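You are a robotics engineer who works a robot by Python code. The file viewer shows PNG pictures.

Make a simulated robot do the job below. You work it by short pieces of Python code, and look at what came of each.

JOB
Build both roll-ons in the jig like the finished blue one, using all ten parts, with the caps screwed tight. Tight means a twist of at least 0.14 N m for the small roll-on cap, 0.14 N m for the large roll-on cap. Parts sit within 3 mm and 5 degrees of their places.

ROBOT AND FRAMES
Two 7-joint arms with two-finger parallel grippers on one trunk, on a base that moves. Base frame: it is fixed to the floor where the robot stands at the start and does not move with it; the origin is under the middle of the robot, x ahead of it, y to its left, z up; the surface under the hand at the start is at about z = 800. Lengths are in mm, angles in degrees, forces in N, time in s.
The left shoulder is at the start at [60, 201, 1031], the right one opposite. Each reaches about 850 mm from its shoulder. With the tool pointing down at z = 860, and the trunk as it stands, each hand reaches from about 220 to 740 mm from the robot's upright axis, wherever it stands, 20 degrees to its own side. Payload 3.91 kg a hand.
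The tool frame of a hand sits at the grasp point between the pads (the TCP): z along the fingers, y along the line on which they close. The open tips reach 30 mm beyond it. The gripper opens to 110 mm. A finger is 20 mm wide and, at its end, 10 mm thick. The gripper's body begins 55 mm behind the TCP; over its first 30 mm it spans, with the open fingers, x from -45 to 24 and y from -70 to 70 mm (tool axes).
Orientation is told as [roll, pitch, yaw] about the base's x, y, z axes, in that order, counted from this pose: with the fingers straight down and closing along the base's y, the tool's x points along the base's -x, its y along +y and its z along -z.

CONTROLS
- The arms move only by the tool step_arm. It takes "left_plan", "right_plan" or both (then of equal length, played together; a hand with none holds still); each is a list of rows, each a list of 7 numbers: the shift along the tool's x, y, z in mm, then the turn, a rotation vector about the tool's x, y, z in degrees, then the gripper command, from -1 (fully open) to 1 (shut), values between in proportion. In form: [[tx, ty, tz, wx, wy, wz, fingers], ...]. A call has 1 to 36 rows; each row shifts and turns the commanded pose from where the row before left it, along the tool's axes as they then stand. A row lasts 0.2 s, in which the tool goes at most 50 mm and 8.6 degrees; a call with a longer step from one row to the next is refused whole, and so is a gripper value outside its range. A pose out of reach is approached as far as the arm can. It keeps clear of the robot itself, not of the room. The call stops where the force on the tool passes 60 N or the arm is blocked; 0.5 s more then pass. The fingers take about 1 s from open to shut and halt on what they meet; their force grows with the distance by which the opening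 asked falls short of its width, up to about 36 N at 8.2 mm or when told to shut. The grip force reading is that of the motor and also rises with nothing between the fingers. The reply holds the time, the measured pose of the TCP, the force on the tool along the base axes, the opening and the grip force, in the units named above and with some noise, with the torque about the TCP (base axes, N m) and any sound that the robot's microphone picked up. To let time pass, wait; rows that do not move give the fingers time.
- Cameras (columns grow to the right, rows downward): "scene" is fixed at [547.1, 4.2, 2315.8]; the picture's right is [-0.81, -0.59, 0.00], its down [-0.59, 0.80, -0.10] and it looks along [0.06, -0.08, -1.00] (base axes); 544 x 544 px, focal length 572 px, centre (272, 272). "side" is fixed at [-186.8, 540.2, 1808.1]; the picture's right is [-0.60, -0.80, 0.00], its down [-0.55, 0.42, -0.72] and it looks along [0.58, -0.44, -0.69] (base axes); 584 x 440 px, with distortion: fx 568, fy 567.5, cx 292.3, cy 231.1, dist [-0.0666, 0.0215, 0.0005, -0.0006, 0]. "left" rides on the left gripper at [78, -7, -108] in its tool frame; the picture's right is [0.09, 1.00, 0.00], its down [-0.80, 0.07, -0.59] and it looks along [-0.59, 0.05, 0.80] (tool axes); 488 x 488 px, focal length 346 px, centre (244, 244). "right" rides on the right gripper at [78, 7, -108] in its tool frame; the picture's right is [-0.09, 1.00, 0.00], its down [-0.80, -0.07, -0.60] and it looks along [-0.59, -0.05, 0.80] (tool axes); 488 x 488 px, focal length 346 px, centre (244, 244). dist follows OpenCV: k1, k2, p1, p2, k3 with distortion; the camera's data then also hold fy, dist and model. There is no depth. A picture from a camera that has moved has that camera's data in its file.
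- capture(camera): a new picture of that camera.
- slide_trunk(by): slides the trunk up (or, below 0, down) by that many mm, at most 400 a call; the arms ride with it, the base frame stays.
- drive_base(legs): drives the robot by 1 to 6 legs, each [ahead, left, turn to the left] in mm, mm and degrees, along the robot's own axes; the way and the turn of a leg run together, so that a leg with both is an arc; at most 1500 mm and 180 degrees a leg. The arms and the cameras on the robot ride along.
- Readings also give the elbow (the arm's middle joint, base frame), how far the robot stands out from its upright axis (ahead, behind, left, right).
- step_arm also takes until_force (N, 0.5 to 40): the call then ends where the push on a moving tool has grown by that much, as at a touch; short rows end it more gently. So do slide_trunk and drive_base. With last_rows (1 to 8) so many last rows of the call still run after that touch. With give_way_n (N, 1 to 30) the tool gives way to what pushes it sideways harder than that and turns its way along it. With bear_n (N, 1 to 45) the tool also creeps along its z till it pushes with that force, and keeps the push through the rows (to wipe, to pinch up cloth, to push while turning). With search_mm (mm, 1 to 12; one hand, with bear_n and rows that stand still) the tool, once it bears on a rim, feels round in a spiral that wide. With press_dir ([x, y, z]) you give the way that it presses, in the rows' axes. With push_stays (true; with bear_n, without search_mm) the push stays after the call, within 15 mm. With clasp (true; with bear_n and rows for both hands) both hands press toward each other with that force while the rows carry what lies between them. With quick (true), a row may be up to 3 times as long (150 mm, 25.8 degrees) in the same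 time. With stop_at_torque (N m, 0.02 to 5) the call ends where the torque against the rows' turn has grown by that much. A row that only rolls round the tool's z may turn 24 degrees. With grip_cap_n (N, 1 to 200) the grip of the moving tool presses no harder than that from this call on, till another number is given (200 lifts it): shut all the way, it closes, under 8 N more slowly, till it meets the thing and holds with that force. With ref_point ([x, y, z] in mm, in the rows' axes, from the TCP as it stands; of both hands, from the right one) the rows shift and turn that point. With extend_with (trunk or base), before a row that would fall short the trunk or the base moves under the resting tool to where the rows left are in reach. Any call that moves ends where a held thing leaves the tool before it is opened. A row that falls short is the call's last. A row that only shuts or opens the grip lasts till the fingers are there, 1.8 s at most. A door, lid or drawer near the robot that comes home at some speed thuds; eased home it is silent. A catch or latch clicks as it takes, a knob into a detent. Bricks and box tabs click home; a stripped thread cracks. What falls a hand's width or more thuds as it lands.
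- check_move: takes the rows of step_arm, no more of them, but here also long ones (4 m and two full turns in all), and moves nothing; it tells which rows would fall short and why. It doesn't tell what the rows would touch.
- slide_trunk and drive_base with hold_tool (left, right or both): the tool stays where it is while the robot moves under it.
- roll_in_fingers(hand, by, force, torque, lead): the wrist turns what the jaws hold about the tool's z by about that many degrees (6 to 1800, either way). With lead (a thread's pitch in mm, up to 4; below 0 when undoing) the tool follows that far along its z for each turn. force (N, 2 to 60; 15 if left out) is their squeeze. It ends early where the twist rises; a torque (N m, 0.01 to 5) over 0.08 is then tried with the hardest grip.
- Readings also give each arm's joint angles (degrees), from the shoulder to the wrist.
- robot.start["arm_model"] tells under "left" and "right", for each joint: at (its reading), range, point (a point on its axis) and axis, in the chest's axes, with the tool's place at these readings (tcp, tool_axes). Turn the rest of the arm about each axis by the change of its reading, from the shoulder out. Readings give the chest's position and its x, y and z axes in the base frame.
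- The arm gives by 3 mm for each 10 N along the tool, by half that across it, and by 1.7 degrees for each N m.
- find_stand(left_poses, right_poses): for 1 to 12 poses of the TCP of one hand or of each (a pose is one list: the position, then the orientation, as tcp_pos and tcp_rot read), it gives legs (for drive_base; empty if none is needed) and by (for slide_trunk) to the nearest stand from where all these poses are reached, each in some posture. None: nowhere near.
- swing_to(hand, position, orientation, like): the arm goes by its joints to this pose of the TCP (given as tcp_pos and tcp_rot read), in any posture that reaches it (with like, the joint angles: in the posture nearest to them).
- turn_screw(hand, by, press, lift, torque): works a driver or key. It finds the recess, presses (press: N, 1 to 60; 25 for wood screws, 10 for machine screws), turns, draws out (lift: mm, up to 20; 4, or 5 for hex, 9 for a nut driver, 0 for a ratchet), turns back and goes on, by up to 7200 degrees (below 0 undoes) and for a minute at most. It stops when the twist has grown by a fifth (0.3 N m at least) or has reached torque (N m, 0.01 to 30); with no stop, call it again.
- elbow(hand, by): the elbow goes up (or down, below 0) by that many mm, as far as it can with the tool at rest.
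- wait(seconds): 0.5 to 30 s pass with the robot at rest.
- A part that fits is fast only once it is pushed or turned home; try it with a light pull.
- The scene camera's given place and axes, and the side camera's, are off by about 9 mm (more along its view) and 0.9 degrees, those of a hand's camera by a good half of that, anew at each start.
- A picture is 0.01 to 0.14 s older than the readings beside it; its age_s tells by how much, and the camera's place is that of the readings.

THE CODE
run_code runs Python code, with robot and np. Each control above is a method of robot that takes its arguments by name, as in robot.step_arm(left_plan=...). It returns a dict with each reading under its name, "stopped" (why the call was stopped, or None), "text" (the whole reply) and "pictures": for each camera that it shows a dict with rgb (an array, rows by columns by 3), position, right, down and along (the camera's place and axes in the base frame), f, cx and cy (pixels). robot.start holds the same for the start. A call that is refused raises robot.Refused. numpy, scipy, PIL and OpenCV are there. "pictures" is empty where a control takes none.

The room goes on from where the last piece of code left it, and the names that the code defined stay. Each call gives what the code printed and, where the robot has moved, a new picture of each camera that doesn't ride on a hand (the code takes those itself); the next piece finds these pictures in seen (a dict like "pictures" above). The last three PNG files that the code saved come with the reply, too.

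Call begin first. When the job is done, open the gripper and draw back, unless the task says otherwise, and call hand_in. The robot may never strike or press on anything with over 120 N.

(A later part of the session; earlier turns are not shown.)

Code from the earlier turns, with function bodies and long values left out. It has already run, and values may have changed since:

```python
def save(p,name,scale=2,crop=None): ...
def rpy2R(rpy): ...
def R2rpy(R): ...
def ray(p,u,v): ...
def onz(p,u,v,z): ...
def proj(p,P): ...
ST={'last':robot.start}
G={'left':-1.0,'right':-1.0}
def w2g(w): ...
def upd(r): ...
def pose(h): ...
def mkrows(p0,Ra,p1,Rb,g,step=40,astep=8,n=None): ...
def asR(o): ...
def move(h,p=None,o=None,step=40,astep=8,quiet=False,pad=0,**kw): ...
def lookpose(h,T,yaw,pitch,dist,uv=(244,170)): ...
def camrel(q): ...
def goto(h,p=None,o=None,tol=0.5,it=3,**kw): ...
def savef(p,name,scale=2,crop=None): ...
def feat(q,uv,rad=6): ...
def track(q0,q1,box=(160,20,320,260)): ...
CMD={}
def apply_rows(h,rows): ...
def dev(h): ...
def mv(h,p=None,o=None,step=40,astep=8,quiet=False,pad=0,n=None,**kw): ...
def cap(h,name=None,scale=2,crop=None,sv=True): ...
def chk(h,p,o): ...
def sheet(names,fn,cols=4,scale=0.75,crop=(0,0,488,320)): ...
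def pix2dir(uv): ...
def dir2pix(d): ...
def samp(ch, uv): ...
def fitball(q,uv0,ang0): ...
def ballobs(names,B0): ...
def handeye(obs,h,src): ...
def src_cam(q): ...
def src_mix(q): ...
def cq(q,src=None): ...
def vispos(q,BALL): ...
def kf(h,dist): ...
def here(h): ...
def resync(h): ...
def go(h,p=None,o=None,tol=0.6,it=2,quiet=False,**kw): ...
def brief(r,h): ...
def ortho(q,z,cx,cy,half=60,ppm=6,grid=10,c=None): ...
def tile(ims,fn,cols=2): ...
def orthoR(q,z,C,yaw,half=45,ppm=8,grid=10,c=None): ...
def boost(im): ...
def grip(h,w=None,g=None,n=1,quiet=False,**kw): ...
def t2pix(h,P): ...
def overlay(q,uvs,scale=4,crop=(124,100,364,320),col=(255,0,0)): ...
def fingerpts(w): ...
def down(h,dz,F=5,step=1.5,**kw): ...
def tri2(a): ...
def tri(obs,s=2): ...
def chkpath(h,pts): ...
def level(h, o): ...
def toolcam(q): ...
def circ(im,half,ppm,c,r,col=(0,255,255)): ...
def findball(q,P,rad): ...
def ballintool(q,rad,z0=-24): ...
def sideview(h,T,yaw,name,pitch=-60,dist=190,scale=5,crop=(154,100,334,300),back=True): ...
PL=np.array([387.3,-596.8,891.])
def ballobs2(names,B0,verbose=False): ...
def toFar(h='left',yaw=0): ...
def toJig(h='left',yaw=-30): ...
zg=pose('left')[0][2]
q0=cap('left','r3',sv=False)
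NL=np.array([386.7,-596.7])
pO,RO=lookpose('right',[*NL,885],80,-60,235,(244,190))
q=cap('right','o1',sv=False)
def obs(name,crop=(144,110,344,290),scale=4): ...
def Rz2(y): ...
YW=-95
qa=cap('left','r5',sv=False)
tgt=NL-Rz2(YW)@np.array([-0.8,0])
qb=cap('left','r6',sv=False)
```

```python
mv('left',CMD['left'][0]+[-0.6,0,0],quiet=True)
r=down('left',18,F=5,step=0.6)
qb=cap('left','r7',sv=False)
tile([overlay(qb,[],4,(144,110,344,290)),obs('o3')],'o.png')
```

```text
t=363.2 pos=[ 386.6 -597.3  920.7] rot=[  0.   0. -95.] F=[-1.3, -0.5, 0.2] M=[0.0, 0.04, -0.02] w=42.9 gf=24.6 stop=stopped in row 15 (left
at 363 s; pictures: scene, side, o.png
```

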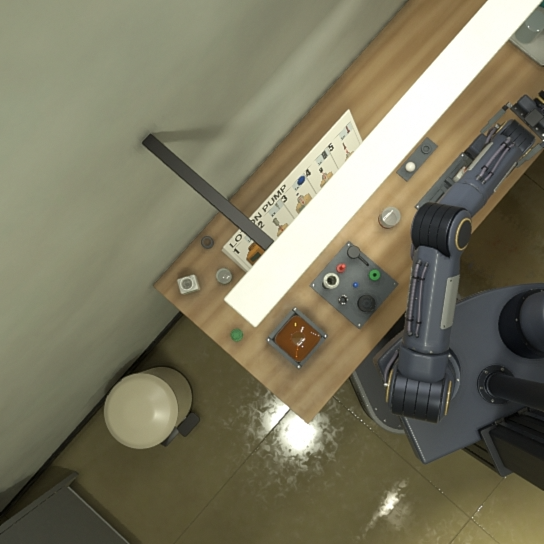

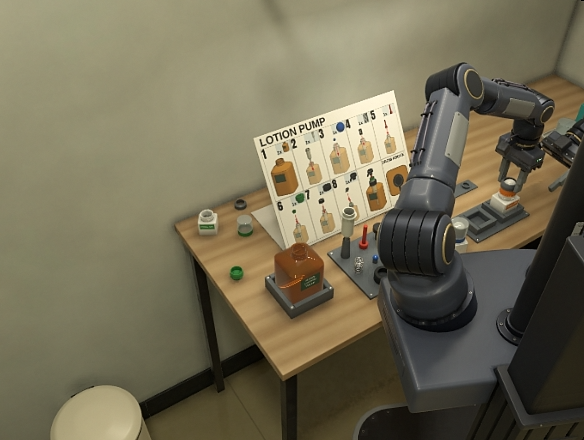

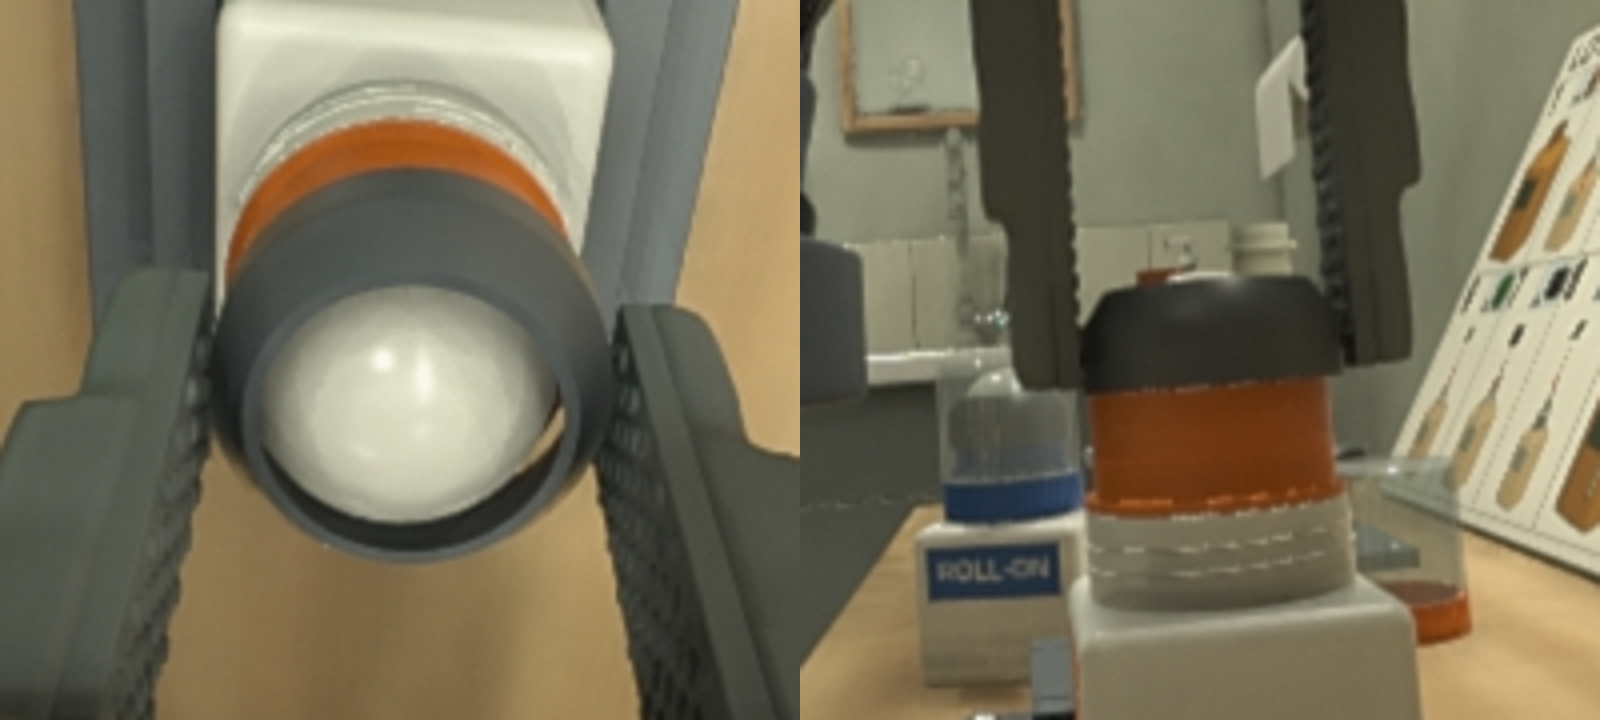

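```python
def bear(h,N,search=None,n=4,**kw):
    if search: kw['search_mm']=search
    r=upd(robot.step_arm(**{h+'_plan':[[0,0,0,0,0,0,G[h]]]*n},bear_n=N,**kw)); resync(h); brief(r,h); return r
r=bear('left',12,2.5)
qb=cap('left','r8',sv=False)
tile([overlay(qb,[],4,(144,110,344,290)),obs('o4')],'o.png')
```

```text
t=365.3 pos=[ 386.6 -597.4  913.5] rot=[  0.    0.  -94.9] F=[0.9, -0.7, 0.0] M=[-0.01, -0.03, -0.01] w=42.9 gf=24.8 stop=stopped in row 4 (left hand): it sank and bears again, or is held from two sides; the commanded pose is now the measured one the left tool went since the first touch: [-0.8, -1.1, -0.6] heard: snap stopped in row 4 (left hand): it sank and bears again, or is held from two sides; the commanded pose is now the measured one
at 365 s; pictures: scene, side, o.png
```

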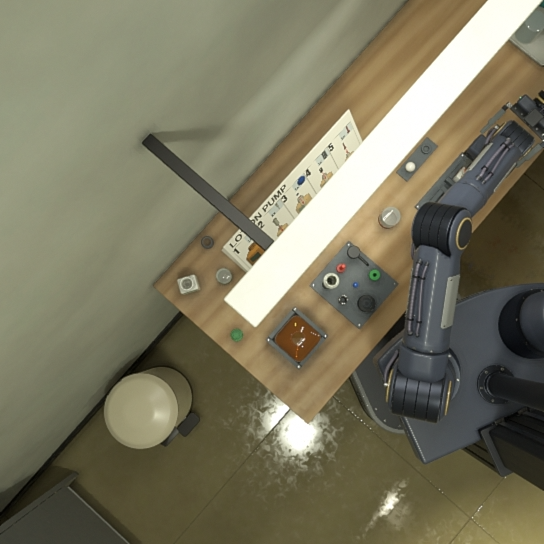

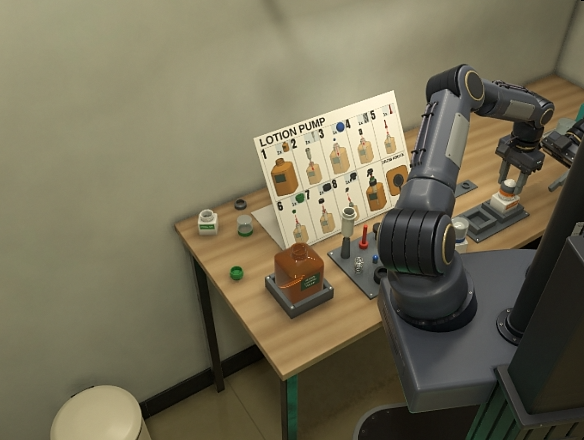

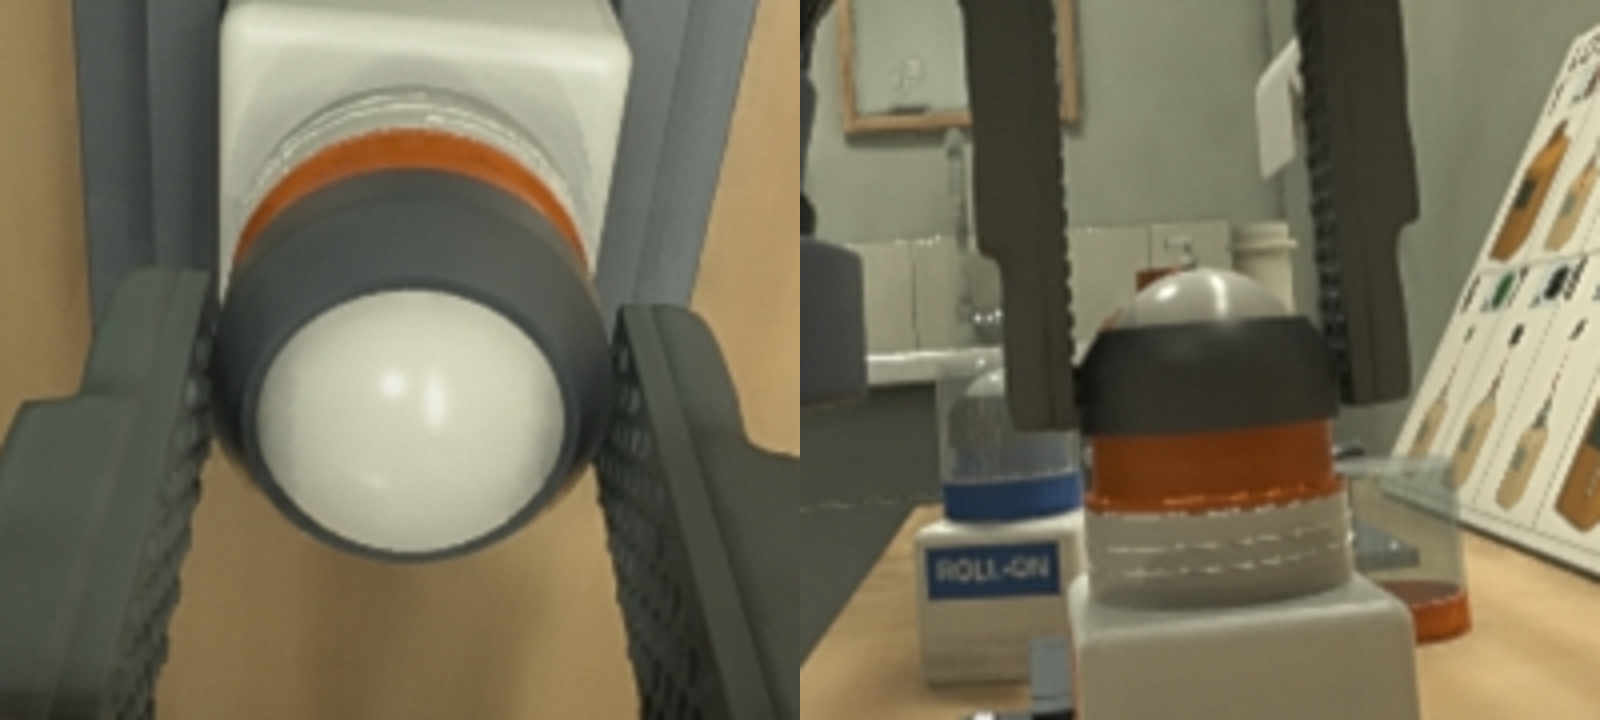

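```python
r=down('left',8,F=14,step=0.7); a=obs('o5')
mv('left',CMD['left'][0]+[0,0,5],step=1.5); b=obs('o6')
r=down('left',10,F=6,step=1)
grip('left',62)
go('left',here('left')+[0,0,70],it=0,step=15,quiet=True); c=obs('o7')
tile([x[100:,150:650] for x in (a,b,c)],'o.png',3)
```

```text
t=367.9 pos=[ 387.  -597.   913.6] rot=[ -0.1  -0.1 -94.9] F=[-1.2, -0.3, 0.7] M=[0.02, 0.03, -0.01] w=42.9 gf=24.5 stop=stopped in row 10 (left 
dev [-0.3  0.  -0.5] [0.1 0.1 0. ] t=368.9 pos=[ 386.7 -597.   918.1] rot=[ -0.1   0.1 -94.9] F=[-0.8, -0.1, -0.1] M=[0.0, 0.07, 0.0] w=42.9 gf=24.8 stop=None
t=371.1 pos=[ 387.9 -597.3  914.2] rot=[ -0.1   0.1 -94.9] F=[-0.8, -0.1, 1.2] M=[-0.01, 0.09, 0.0] w=42.9 gf=24.9 stop=stopped in row 8 (left h
t=371.8 pos=[ 387.2 -598.4  915.3] rot=[ -0.1   0.1 -94.9] F=[0.1, -1.1, 0.1] M=[-0.01, 0.0, -0.03] w=61.9 gf=0.0 stop=None
at 373 s; pictures: scene, side, o.png
```

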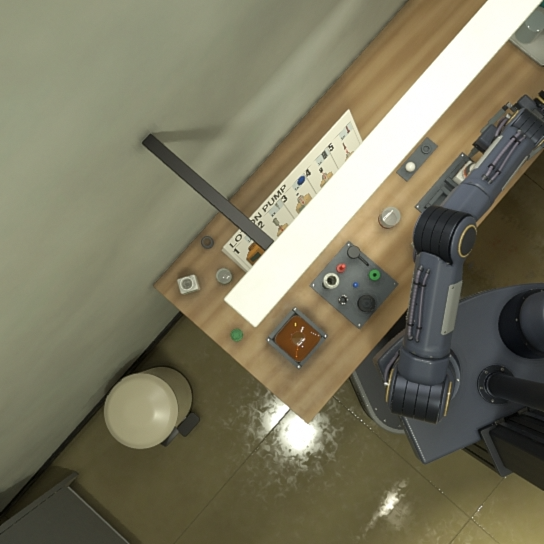

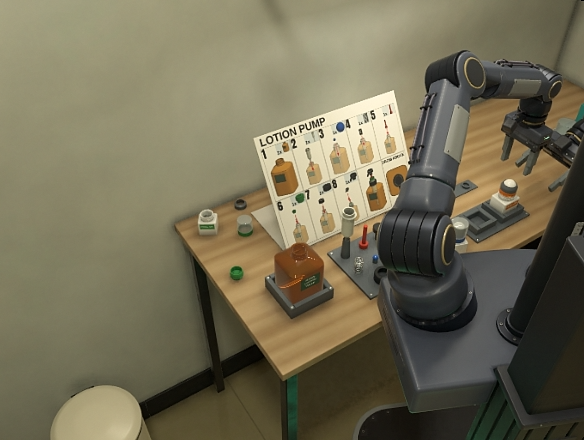

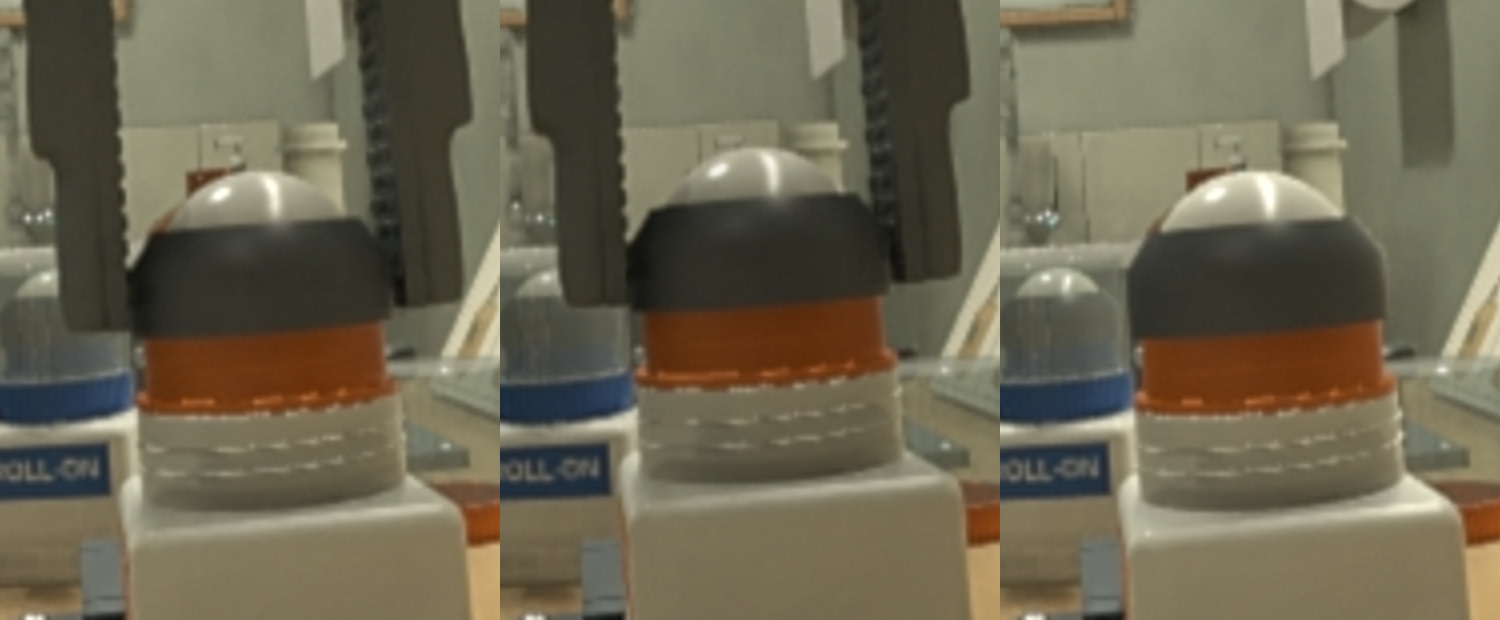

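```python
go('right',here('right')+[-3,-18,0],it=0,quiet=True)
print([l for l in ST['last']['text'].split('\n') if 'allow' in l],ST['last']['left_joint angles'])
grip('left',72,quiet=True)
go('left',[440,-480,1000],[0,0,-40],it=0,quiet=True)
CAPL=np.array([486.,-386])
go('left',[*CAPL,960],[0,0,0],it=0,quiet=True); level('left',[0,0,0])
go('left',[*CAPL,905],it=2,step=20); qa=cap('left','k5',2)
tile([circ(orthoR(qa,z,CAPL,0,35,8,5),35,8,[0,0],24) for z in (800.5,856)],'o.png')
```

```text
["right joints allow a turn about the tool's z of: [330.0, -60.0]"] [-33.9, 72.8, 24.9, 57.7, -39.8, 72.8, -0.8]
est [ 486.3 -386.3  904.9] t=381.4 pos=[ 486.5 -386.4  904.8] rot=[-0.1 -0.1  0.1] F=[-0.2, 0.2, 0.4] M=[0.0, 0.01, 0.01] w=72.2 gf=0.1 stop=None
at 381 s; pictures: scene, side, k5.png, o.png
```

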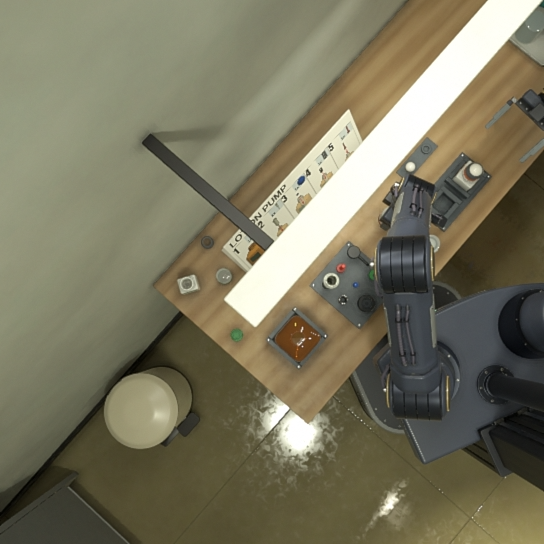

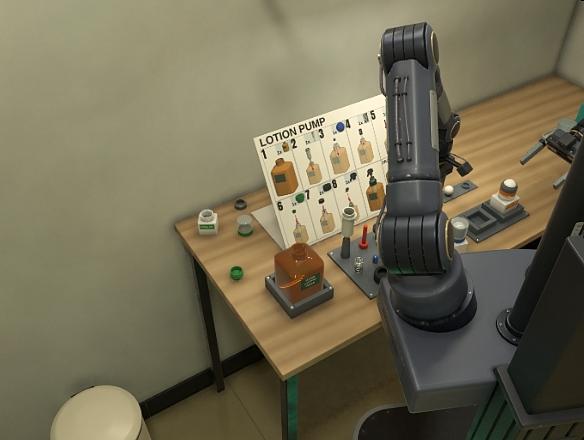

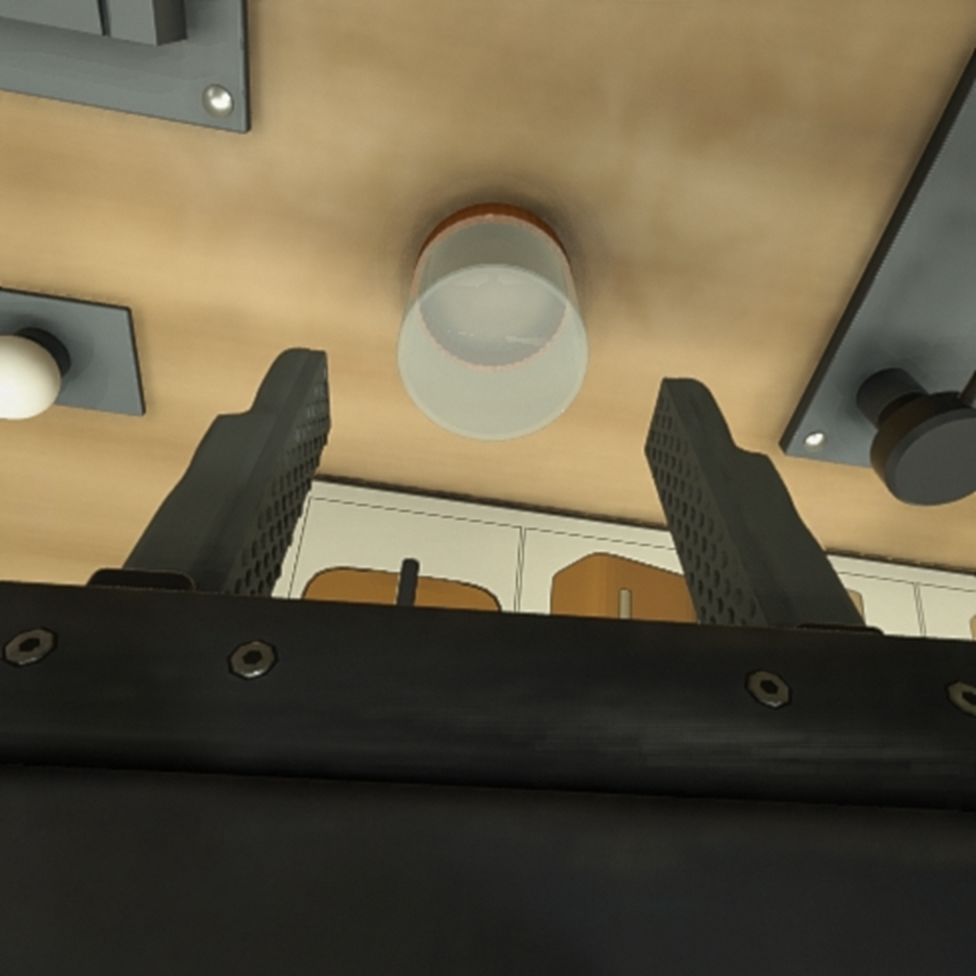

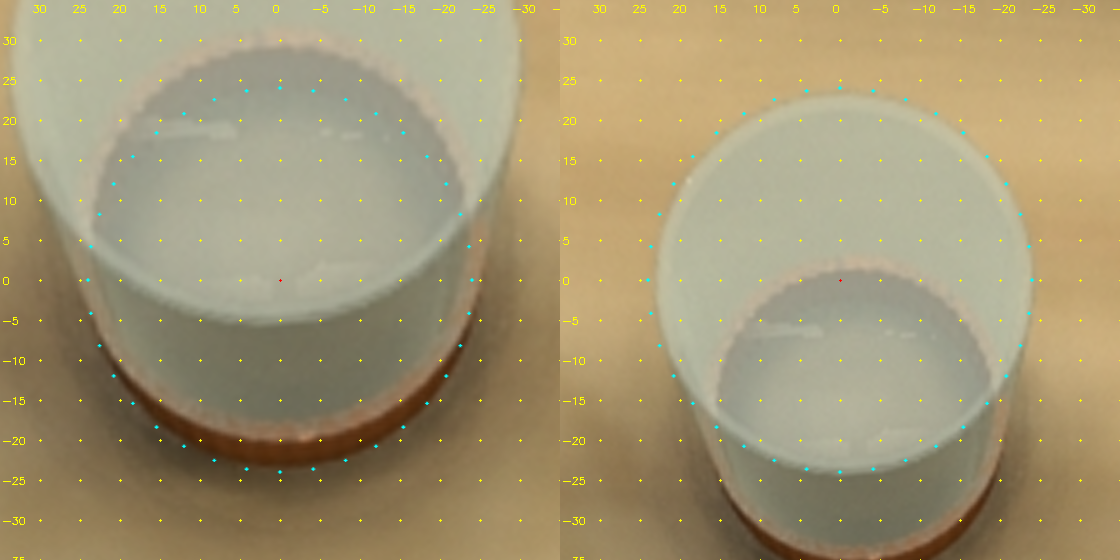

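```python
CAPL=np.array([486.5,-386.6])
grip('left',62,quiet=True)
go('left',[*CAPL,855],it=4,tol=0.45,step=12)
grip('left',g=1,grip_cap_n=25); zg=pose('left')[0][2]
go('left',here('left')+[0,0,40],step=10,it=0)
q=cap('left','k6',sv=False)
tile([circ(orthoR(q,z-zg,[0,0],0,30,10,5,c=toolcam(q)),30,10,[0,0],rr) for z,rr in ((800.3,24.6),(812,24.6),(855,23.9))],'o.png',3)
```

```text
est [ 486.  -386.1  855.2] t=386.2 pos=[ 485.7 -385.8  855.3] rot=[ 0.1 -0.2  0.1] F=[0.1, 0.4, -0.9] M=[0.02, -0.01, 0.0] w=61.5 gf=0.0 stop=None
t=387.9 pos=[ 485.9 -386.   855.6] rot=[0.1 0.1 0. ] F=[-1.1, -0.3, 2.0] M=[0.0, 0.0, 0.02] w=47.9 gf=19.1 stop=None
est [ 487.2 -387.8  894.5] t=389.7 pos=[ 487.5 -388.2  894.3] rot=[0.1 0.  0. ] F=[0.4, 0.0, -1.1] M=[-0.01, 0.02, 0.0] w=47.9 gf=19.7 stop=None
at 390 s; pictures: scene, side, o.png
```

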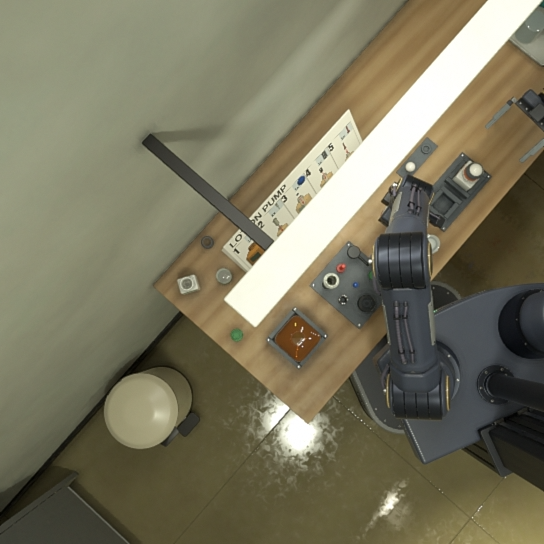

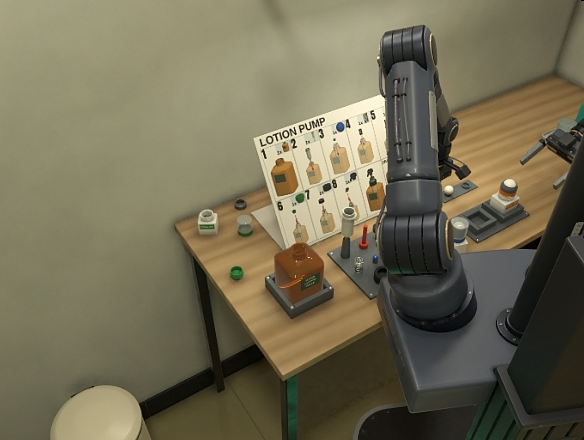

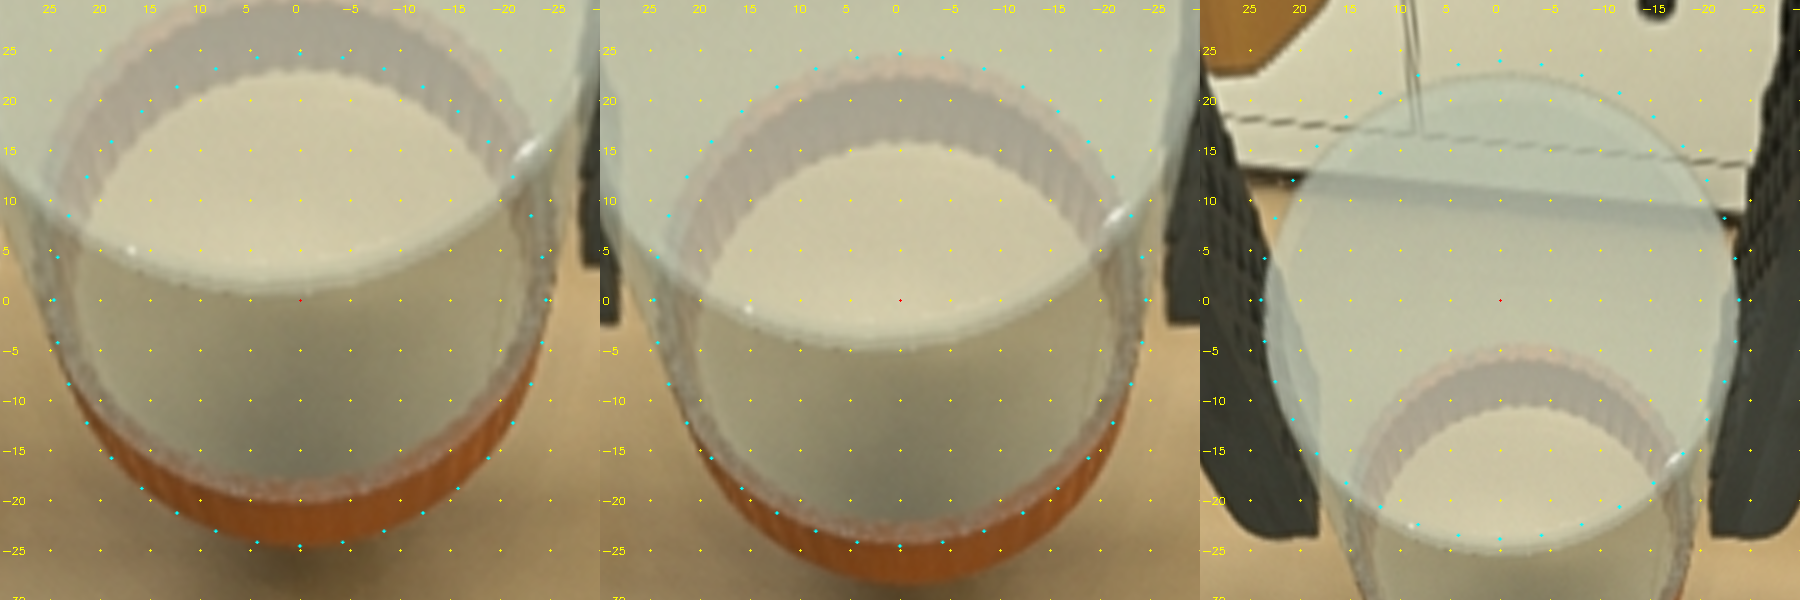

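```python
go('left',[486,-387,1000],it=0,quiet=True,step=25)
go('left',[420,-540,1010],[0,0,30],it=0,quiet=True)
YW=66
print(chk('left',[*NL,990],[0,0,YW]))
go('left',[*NL,990],[0,0,YW],it=0,quiet=True); level('left',[0,0,YW])
go('left',[*NL,958],it=4,tol=0.45,step=10)
print([l for l in ST['last']['text'].split('\n') if 'allow' in l],ST['last']['left_joint angles'])
qb=cap('left','k7',sv=False)
tile([overlay(qb,[],4,(144,90,344,290)),obs('o8',(144,110,344,310))],'o.png')
```

```text
every row is in reach
est [ 386.5 -596.5  957.2] t=397.9 pos=[ 386.3 -596.4  956.7] rot=[ 0.   0.2 65.8] F=[0.1, 0.0, -0.5] M=[-0.01, 0.04, 0.01] w=47.9 gf=19.3 stop=None
["left joints allow a turn about the tool's z of: [340.0, -50.0]"] [-48.0, 72.8, -7.2, 58.5, -8.0, 63.1, 145.3]
at 398 s; pictures: scene, side, o.png
```

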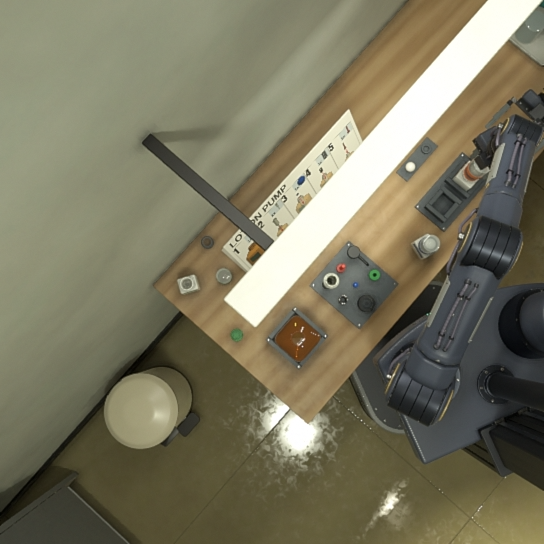

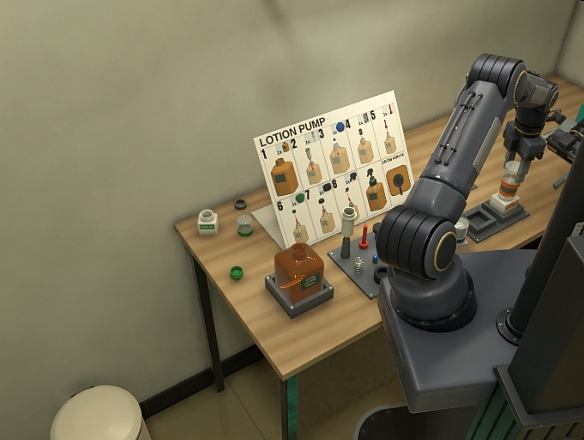

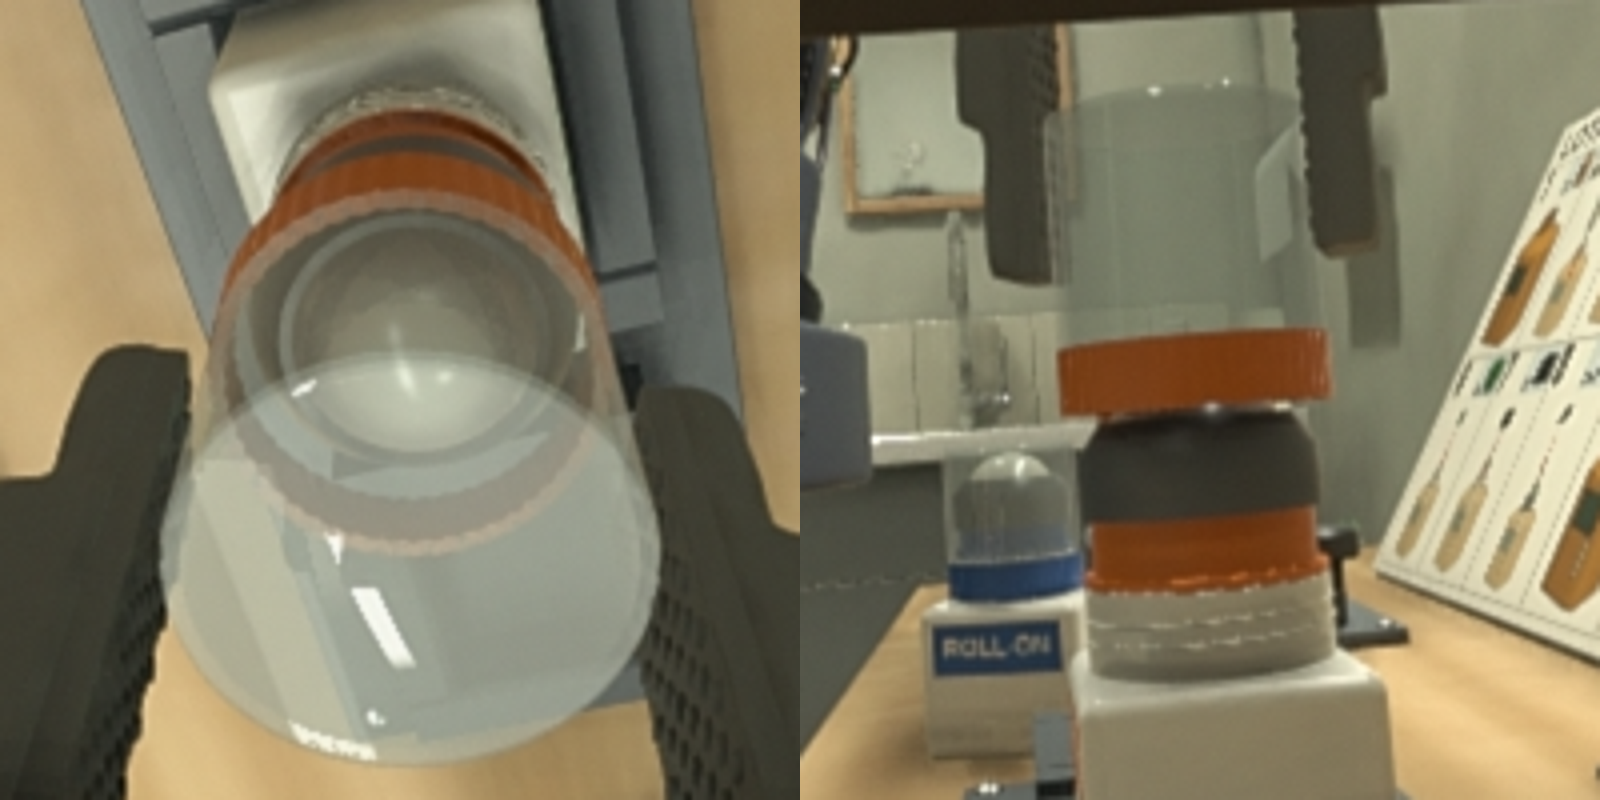

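```python
r=down('left',45,F=4,step=1.3)
qb=cap('left','k8',sv=False)
tile([overlay(qb,[],4,(144,90,344,290)),obs('o9',(144,110,344,310))],'o.png')
```

```text
t=400.4 pos=[ 387.2 -595.1  947.7] rot=[ 0.1  0.1 65.9] F=[-1.0, 0.0, -0.1] M=[0.04, 0.05, 0.0] w=47.9 gf=19.5 stop=stopped in row 10 (left
at 400 s; pictures: scene, side, o.png
```

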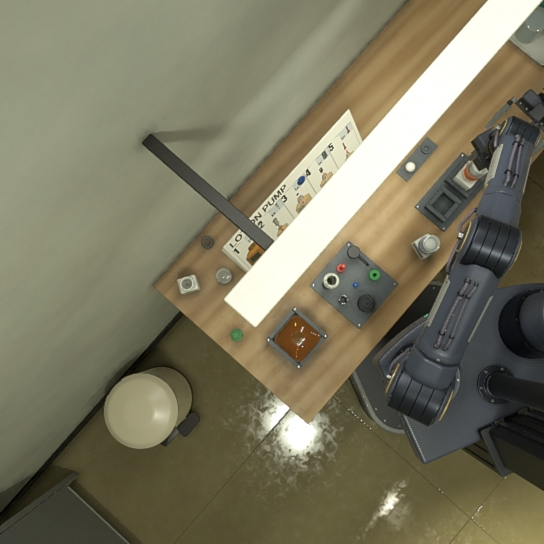

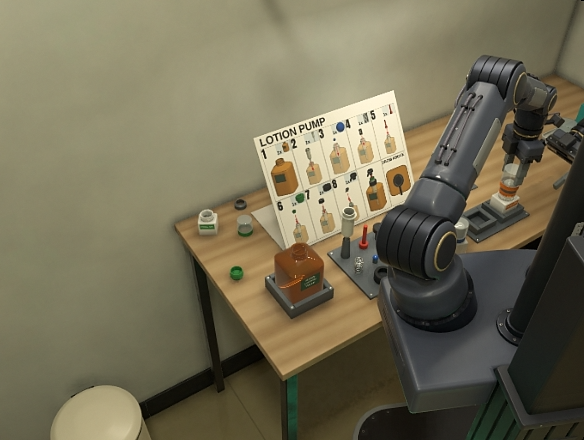

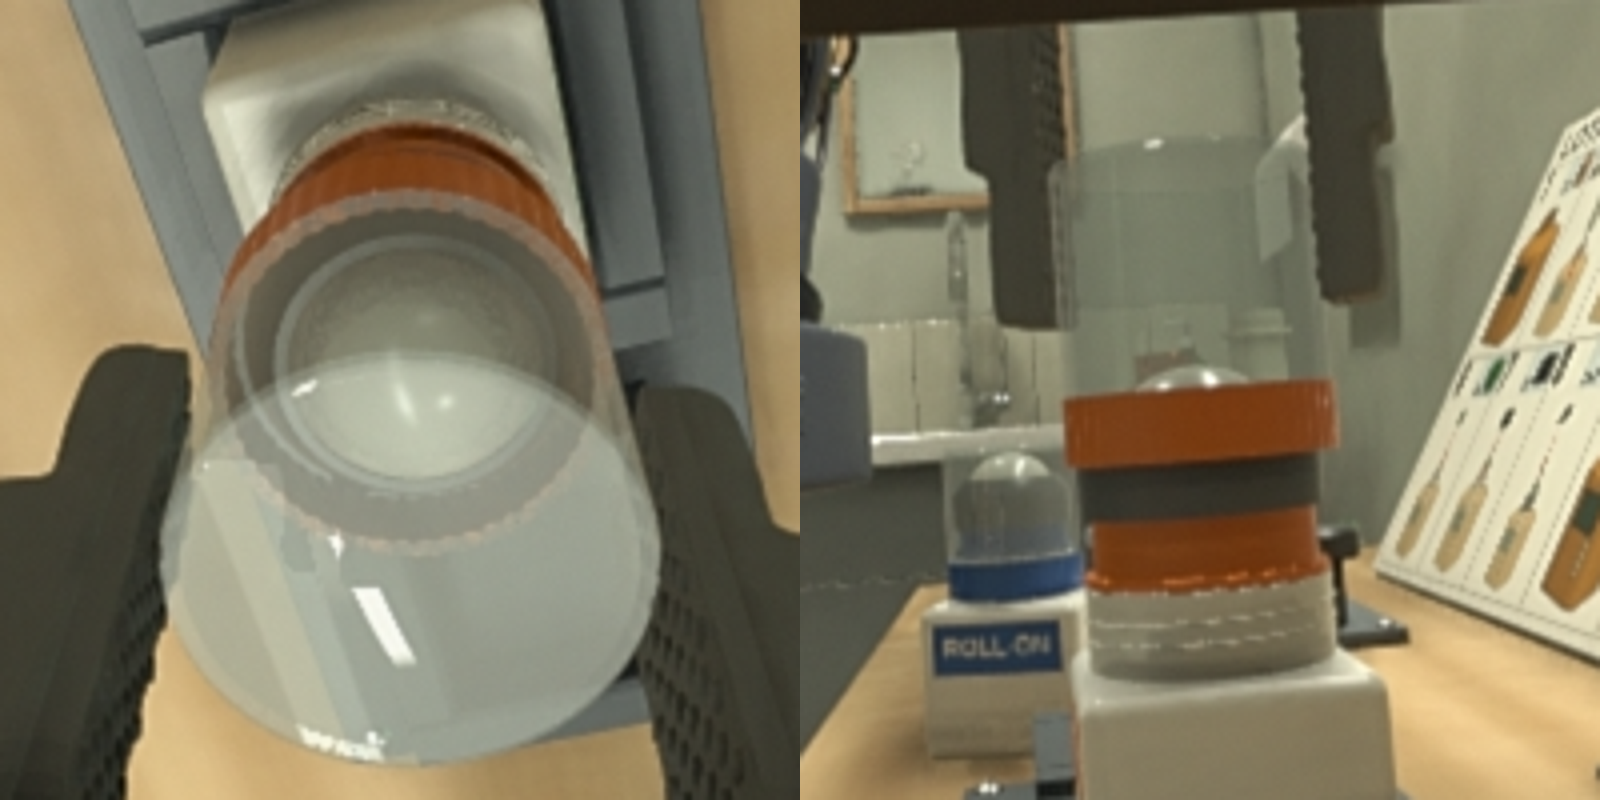

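```python
mv('left',CMD['left'][0]+[-0.6,-1.3,0.5])
r=down('left',32,F=5,step=1)
qb=cap('left','k8',sv=False)
tile([overlay(qb,[],4,(144,90,344,290)),obs('o9',(144,110,344,310))],'o.png')
```

```text
dev [ 0.4  0.8 -0.4] [-0.1  0.  -0.1] t=400.7 pos=[ 387.  -595.6  947.8] rot=[ 0.   0.1 65.9] F=[-0.1, 0.6, 0.4] M=[0.0, 0.03, 0.02] w=47.9 gf=19.7 stop=None
t=402.1 pos=[ 387.  -597.1  948.3] rot=[ 0.1  0.1 65.9] F=[-0.9, 0.2, 1.1] M=[0.03, 0.01, 0.02] w=47.9 gf=19.9 stop=stopped in row 4 (left h
at 402 s; pictures: scene, side, o.png
```

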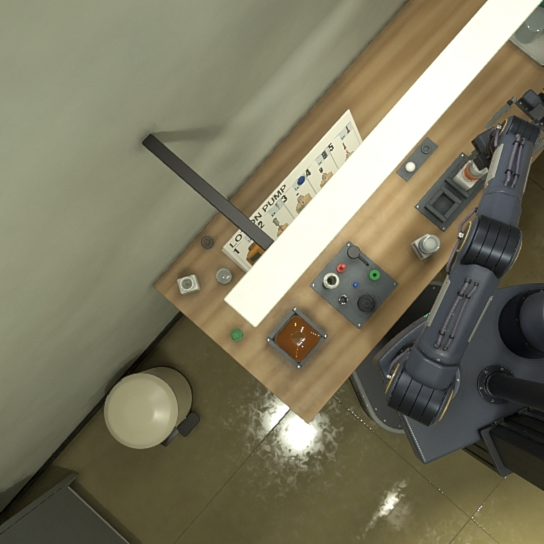

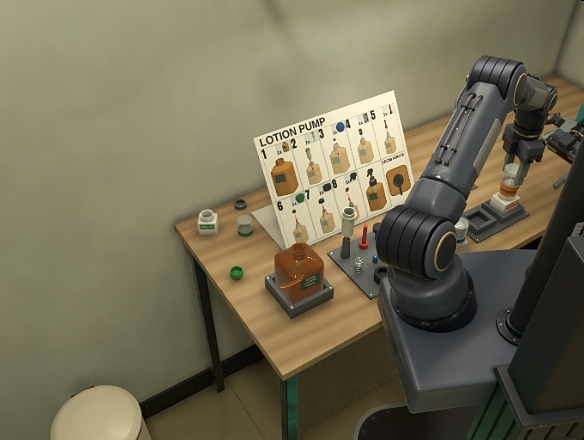

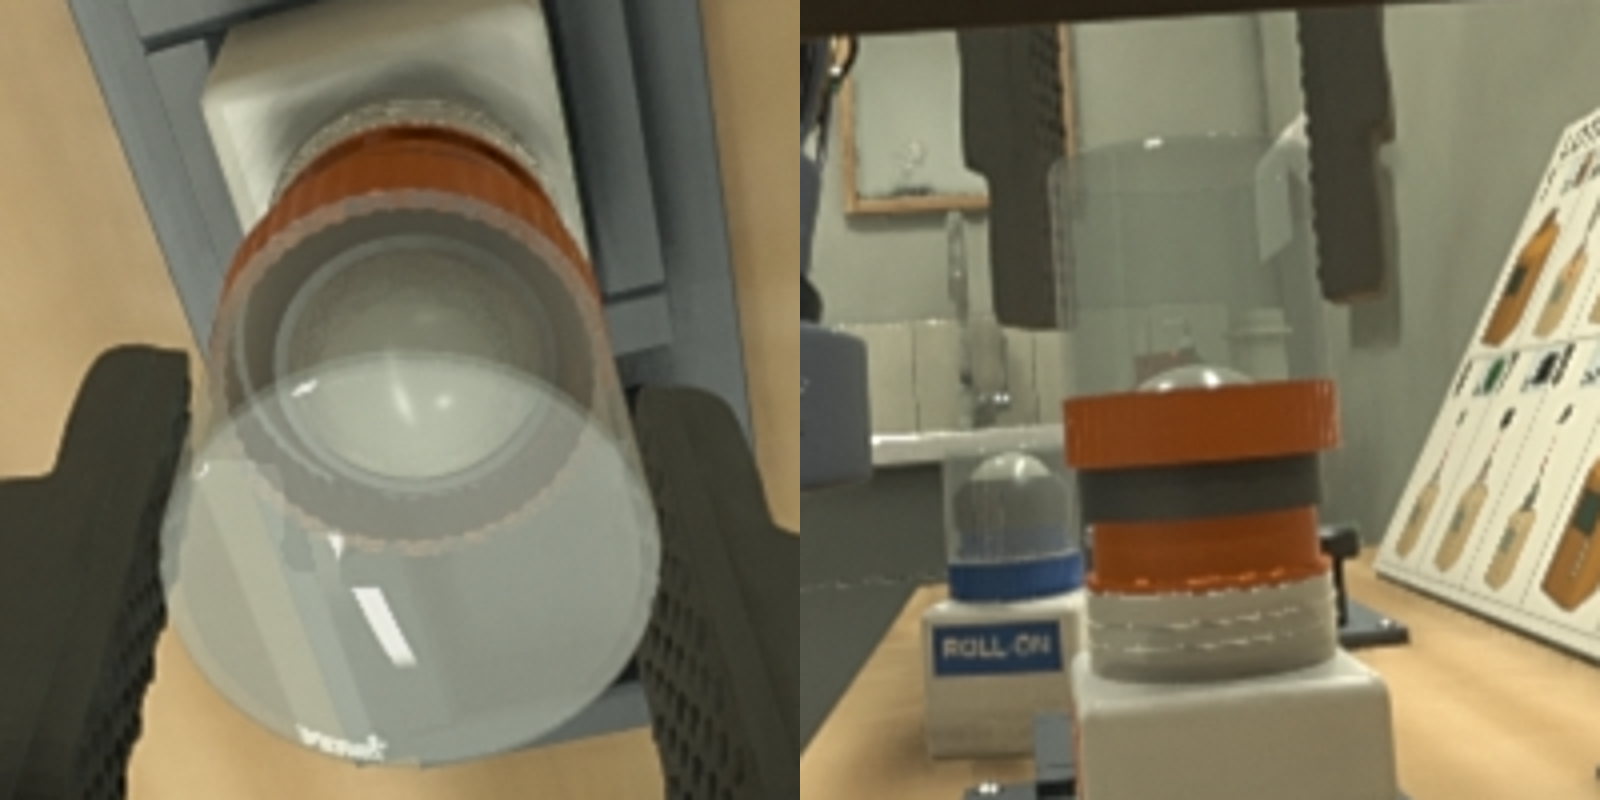

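```python
mv('left',CMD['left'][0]+[-1.1,0,1.5])
a=obs('o9',(144,110,344,310))
r=bear('left',7,2.5)
qb=cap('left','k8',sv=False)
tile([a,obs('o10',(144,110,344,310))],'o.png')
```

```text
dev [0.  0.  0.3] [-0.  -0.  -0.1] t=402.7 pos=[ 385.9 -597.1  950.1] rot=[ 0.   0.  65.9] F=[-0.3, -0.1, -0.6] M=[0.0, -0.01, -0.01] w=47.9 gf=19.2 stop=None
t=414.6 pos=[ 385.4 -597.4  919.6] rot=[ 0.2  1.4 66.2] F=[0.8, -1.2, 0.2] M=[-0.07, -0.06, 0.01] w=47.9 gf=19.4 stop=stopped in row 4 (left hand): it sank and bears again, or is held from two sides; the commanded pose is now the measured one the left tool went since the first touch: [0.5, 0.3, -28.0] stopped in row 4 (left hand): it sank and bears again, or is held from two sides; the commanded pose is now the measured one
at 415 s; pictures: scene, side, o.png
```

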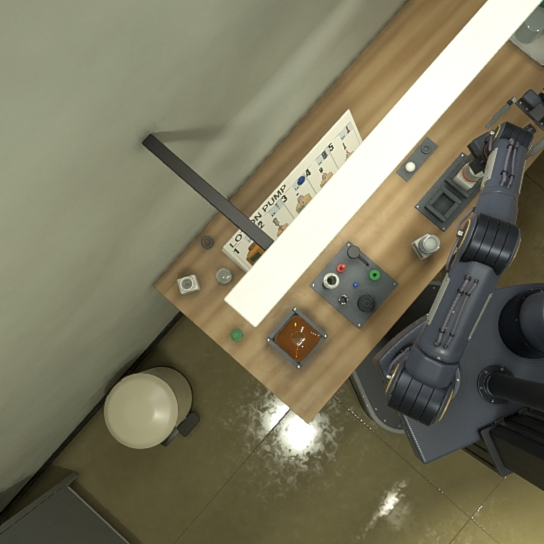

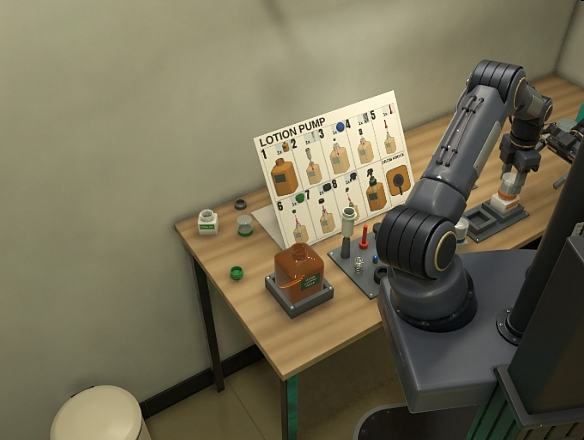

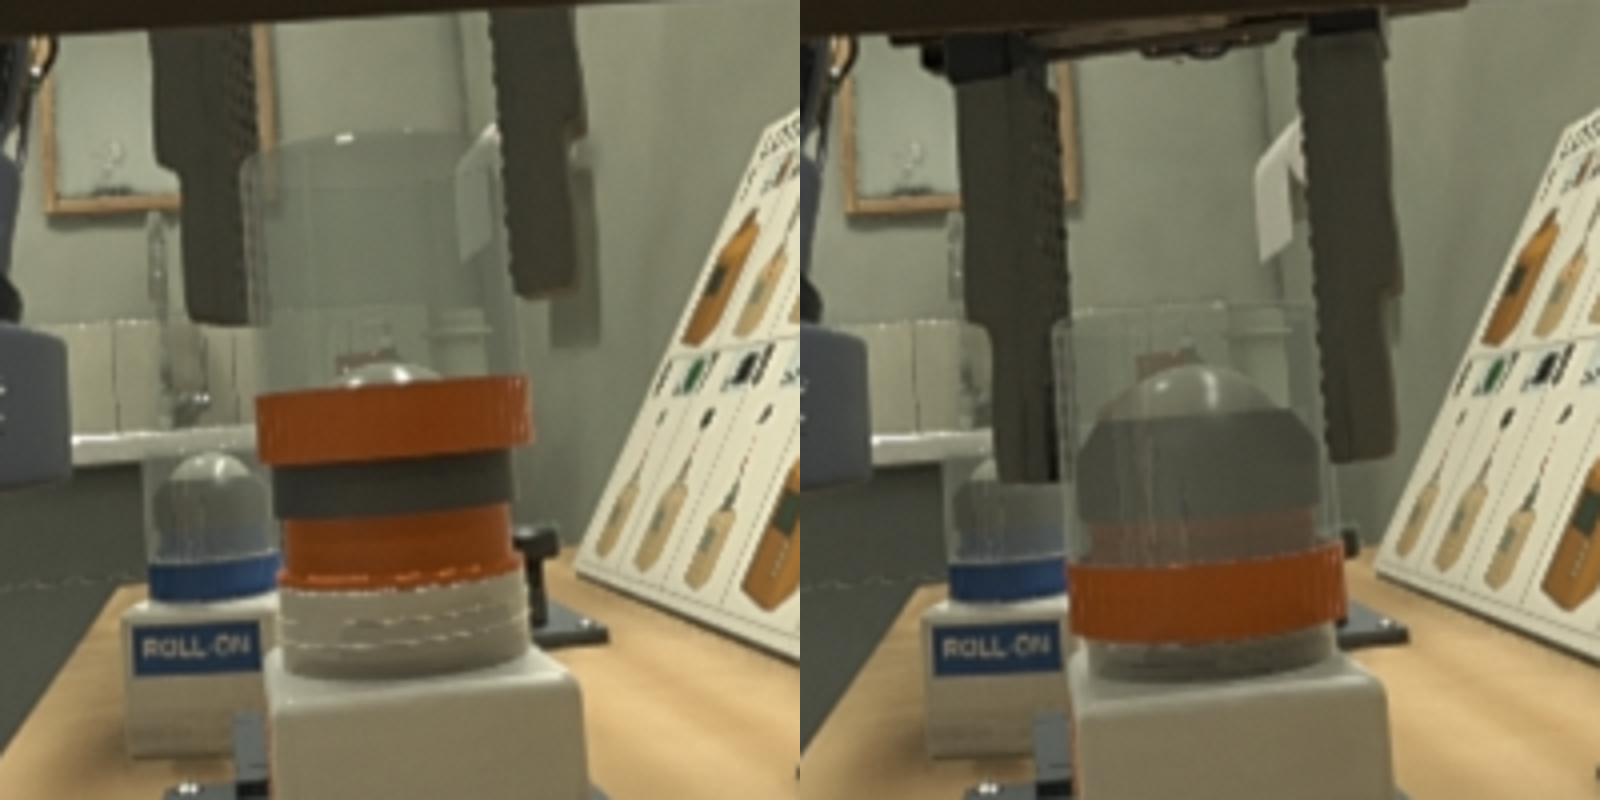

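```python
mv('left',[386.2,-597.0,920.2],[0,0,66.2],n=3)
def turn(h,deg,per=10,N=5,tq=0.12,**kw):
    n=int(np.ceil(abs(deg)/per))
    if N: kw['bear_n']=N
    if tq: kw['stop_at_torque']=tq
    r=upd(robot.step_arm(**{h+'_plan':[[0,0,0,0,0,deg/n,G[h]]]*n},**kw)); resync(h)
    r2=dict(r); r2['text']='\n'.join(l for l in r['text'].split('\n') if not l.startswith('stopped in')); brief(r2,h); return r
for i in range(2):
    r=turn('left',60)
    if r['stopped']: break
tile([obs('o11',(144,110,344,310))],'o.png',1)
```

```text
dev [-0.5 -0.5 -0.4] [-0.1  0.2 -0.1] t=415.6 pos=[ 385.7 -597.5  919.8] rot=[ 0.1  0.2 66.1] F=[-1.6, -0.1, 0.1] M=[-0.15, 0.14, 0.01] w=47.9 gf=19.7 stop=None
t=417.2 pos=[ 386.5 -597.3  918.7] rot=[0.  0.  6.2] F=[-2.0, 0.8, 4.0] M=[-0.01, 0.22, 0.0] w=47.9 gf=19.5 stop=None
t=418.8 pos=[ 386.8 -597.1  917.8] rot=[  0.    0.4 -53.6] F=[-3.2, 0.9, 5.1] M=[-0.03, 0.1, 0.04] w=47.9 gf=19.3 stop=None
at 419 s; pictures: scene, side, o.png
```

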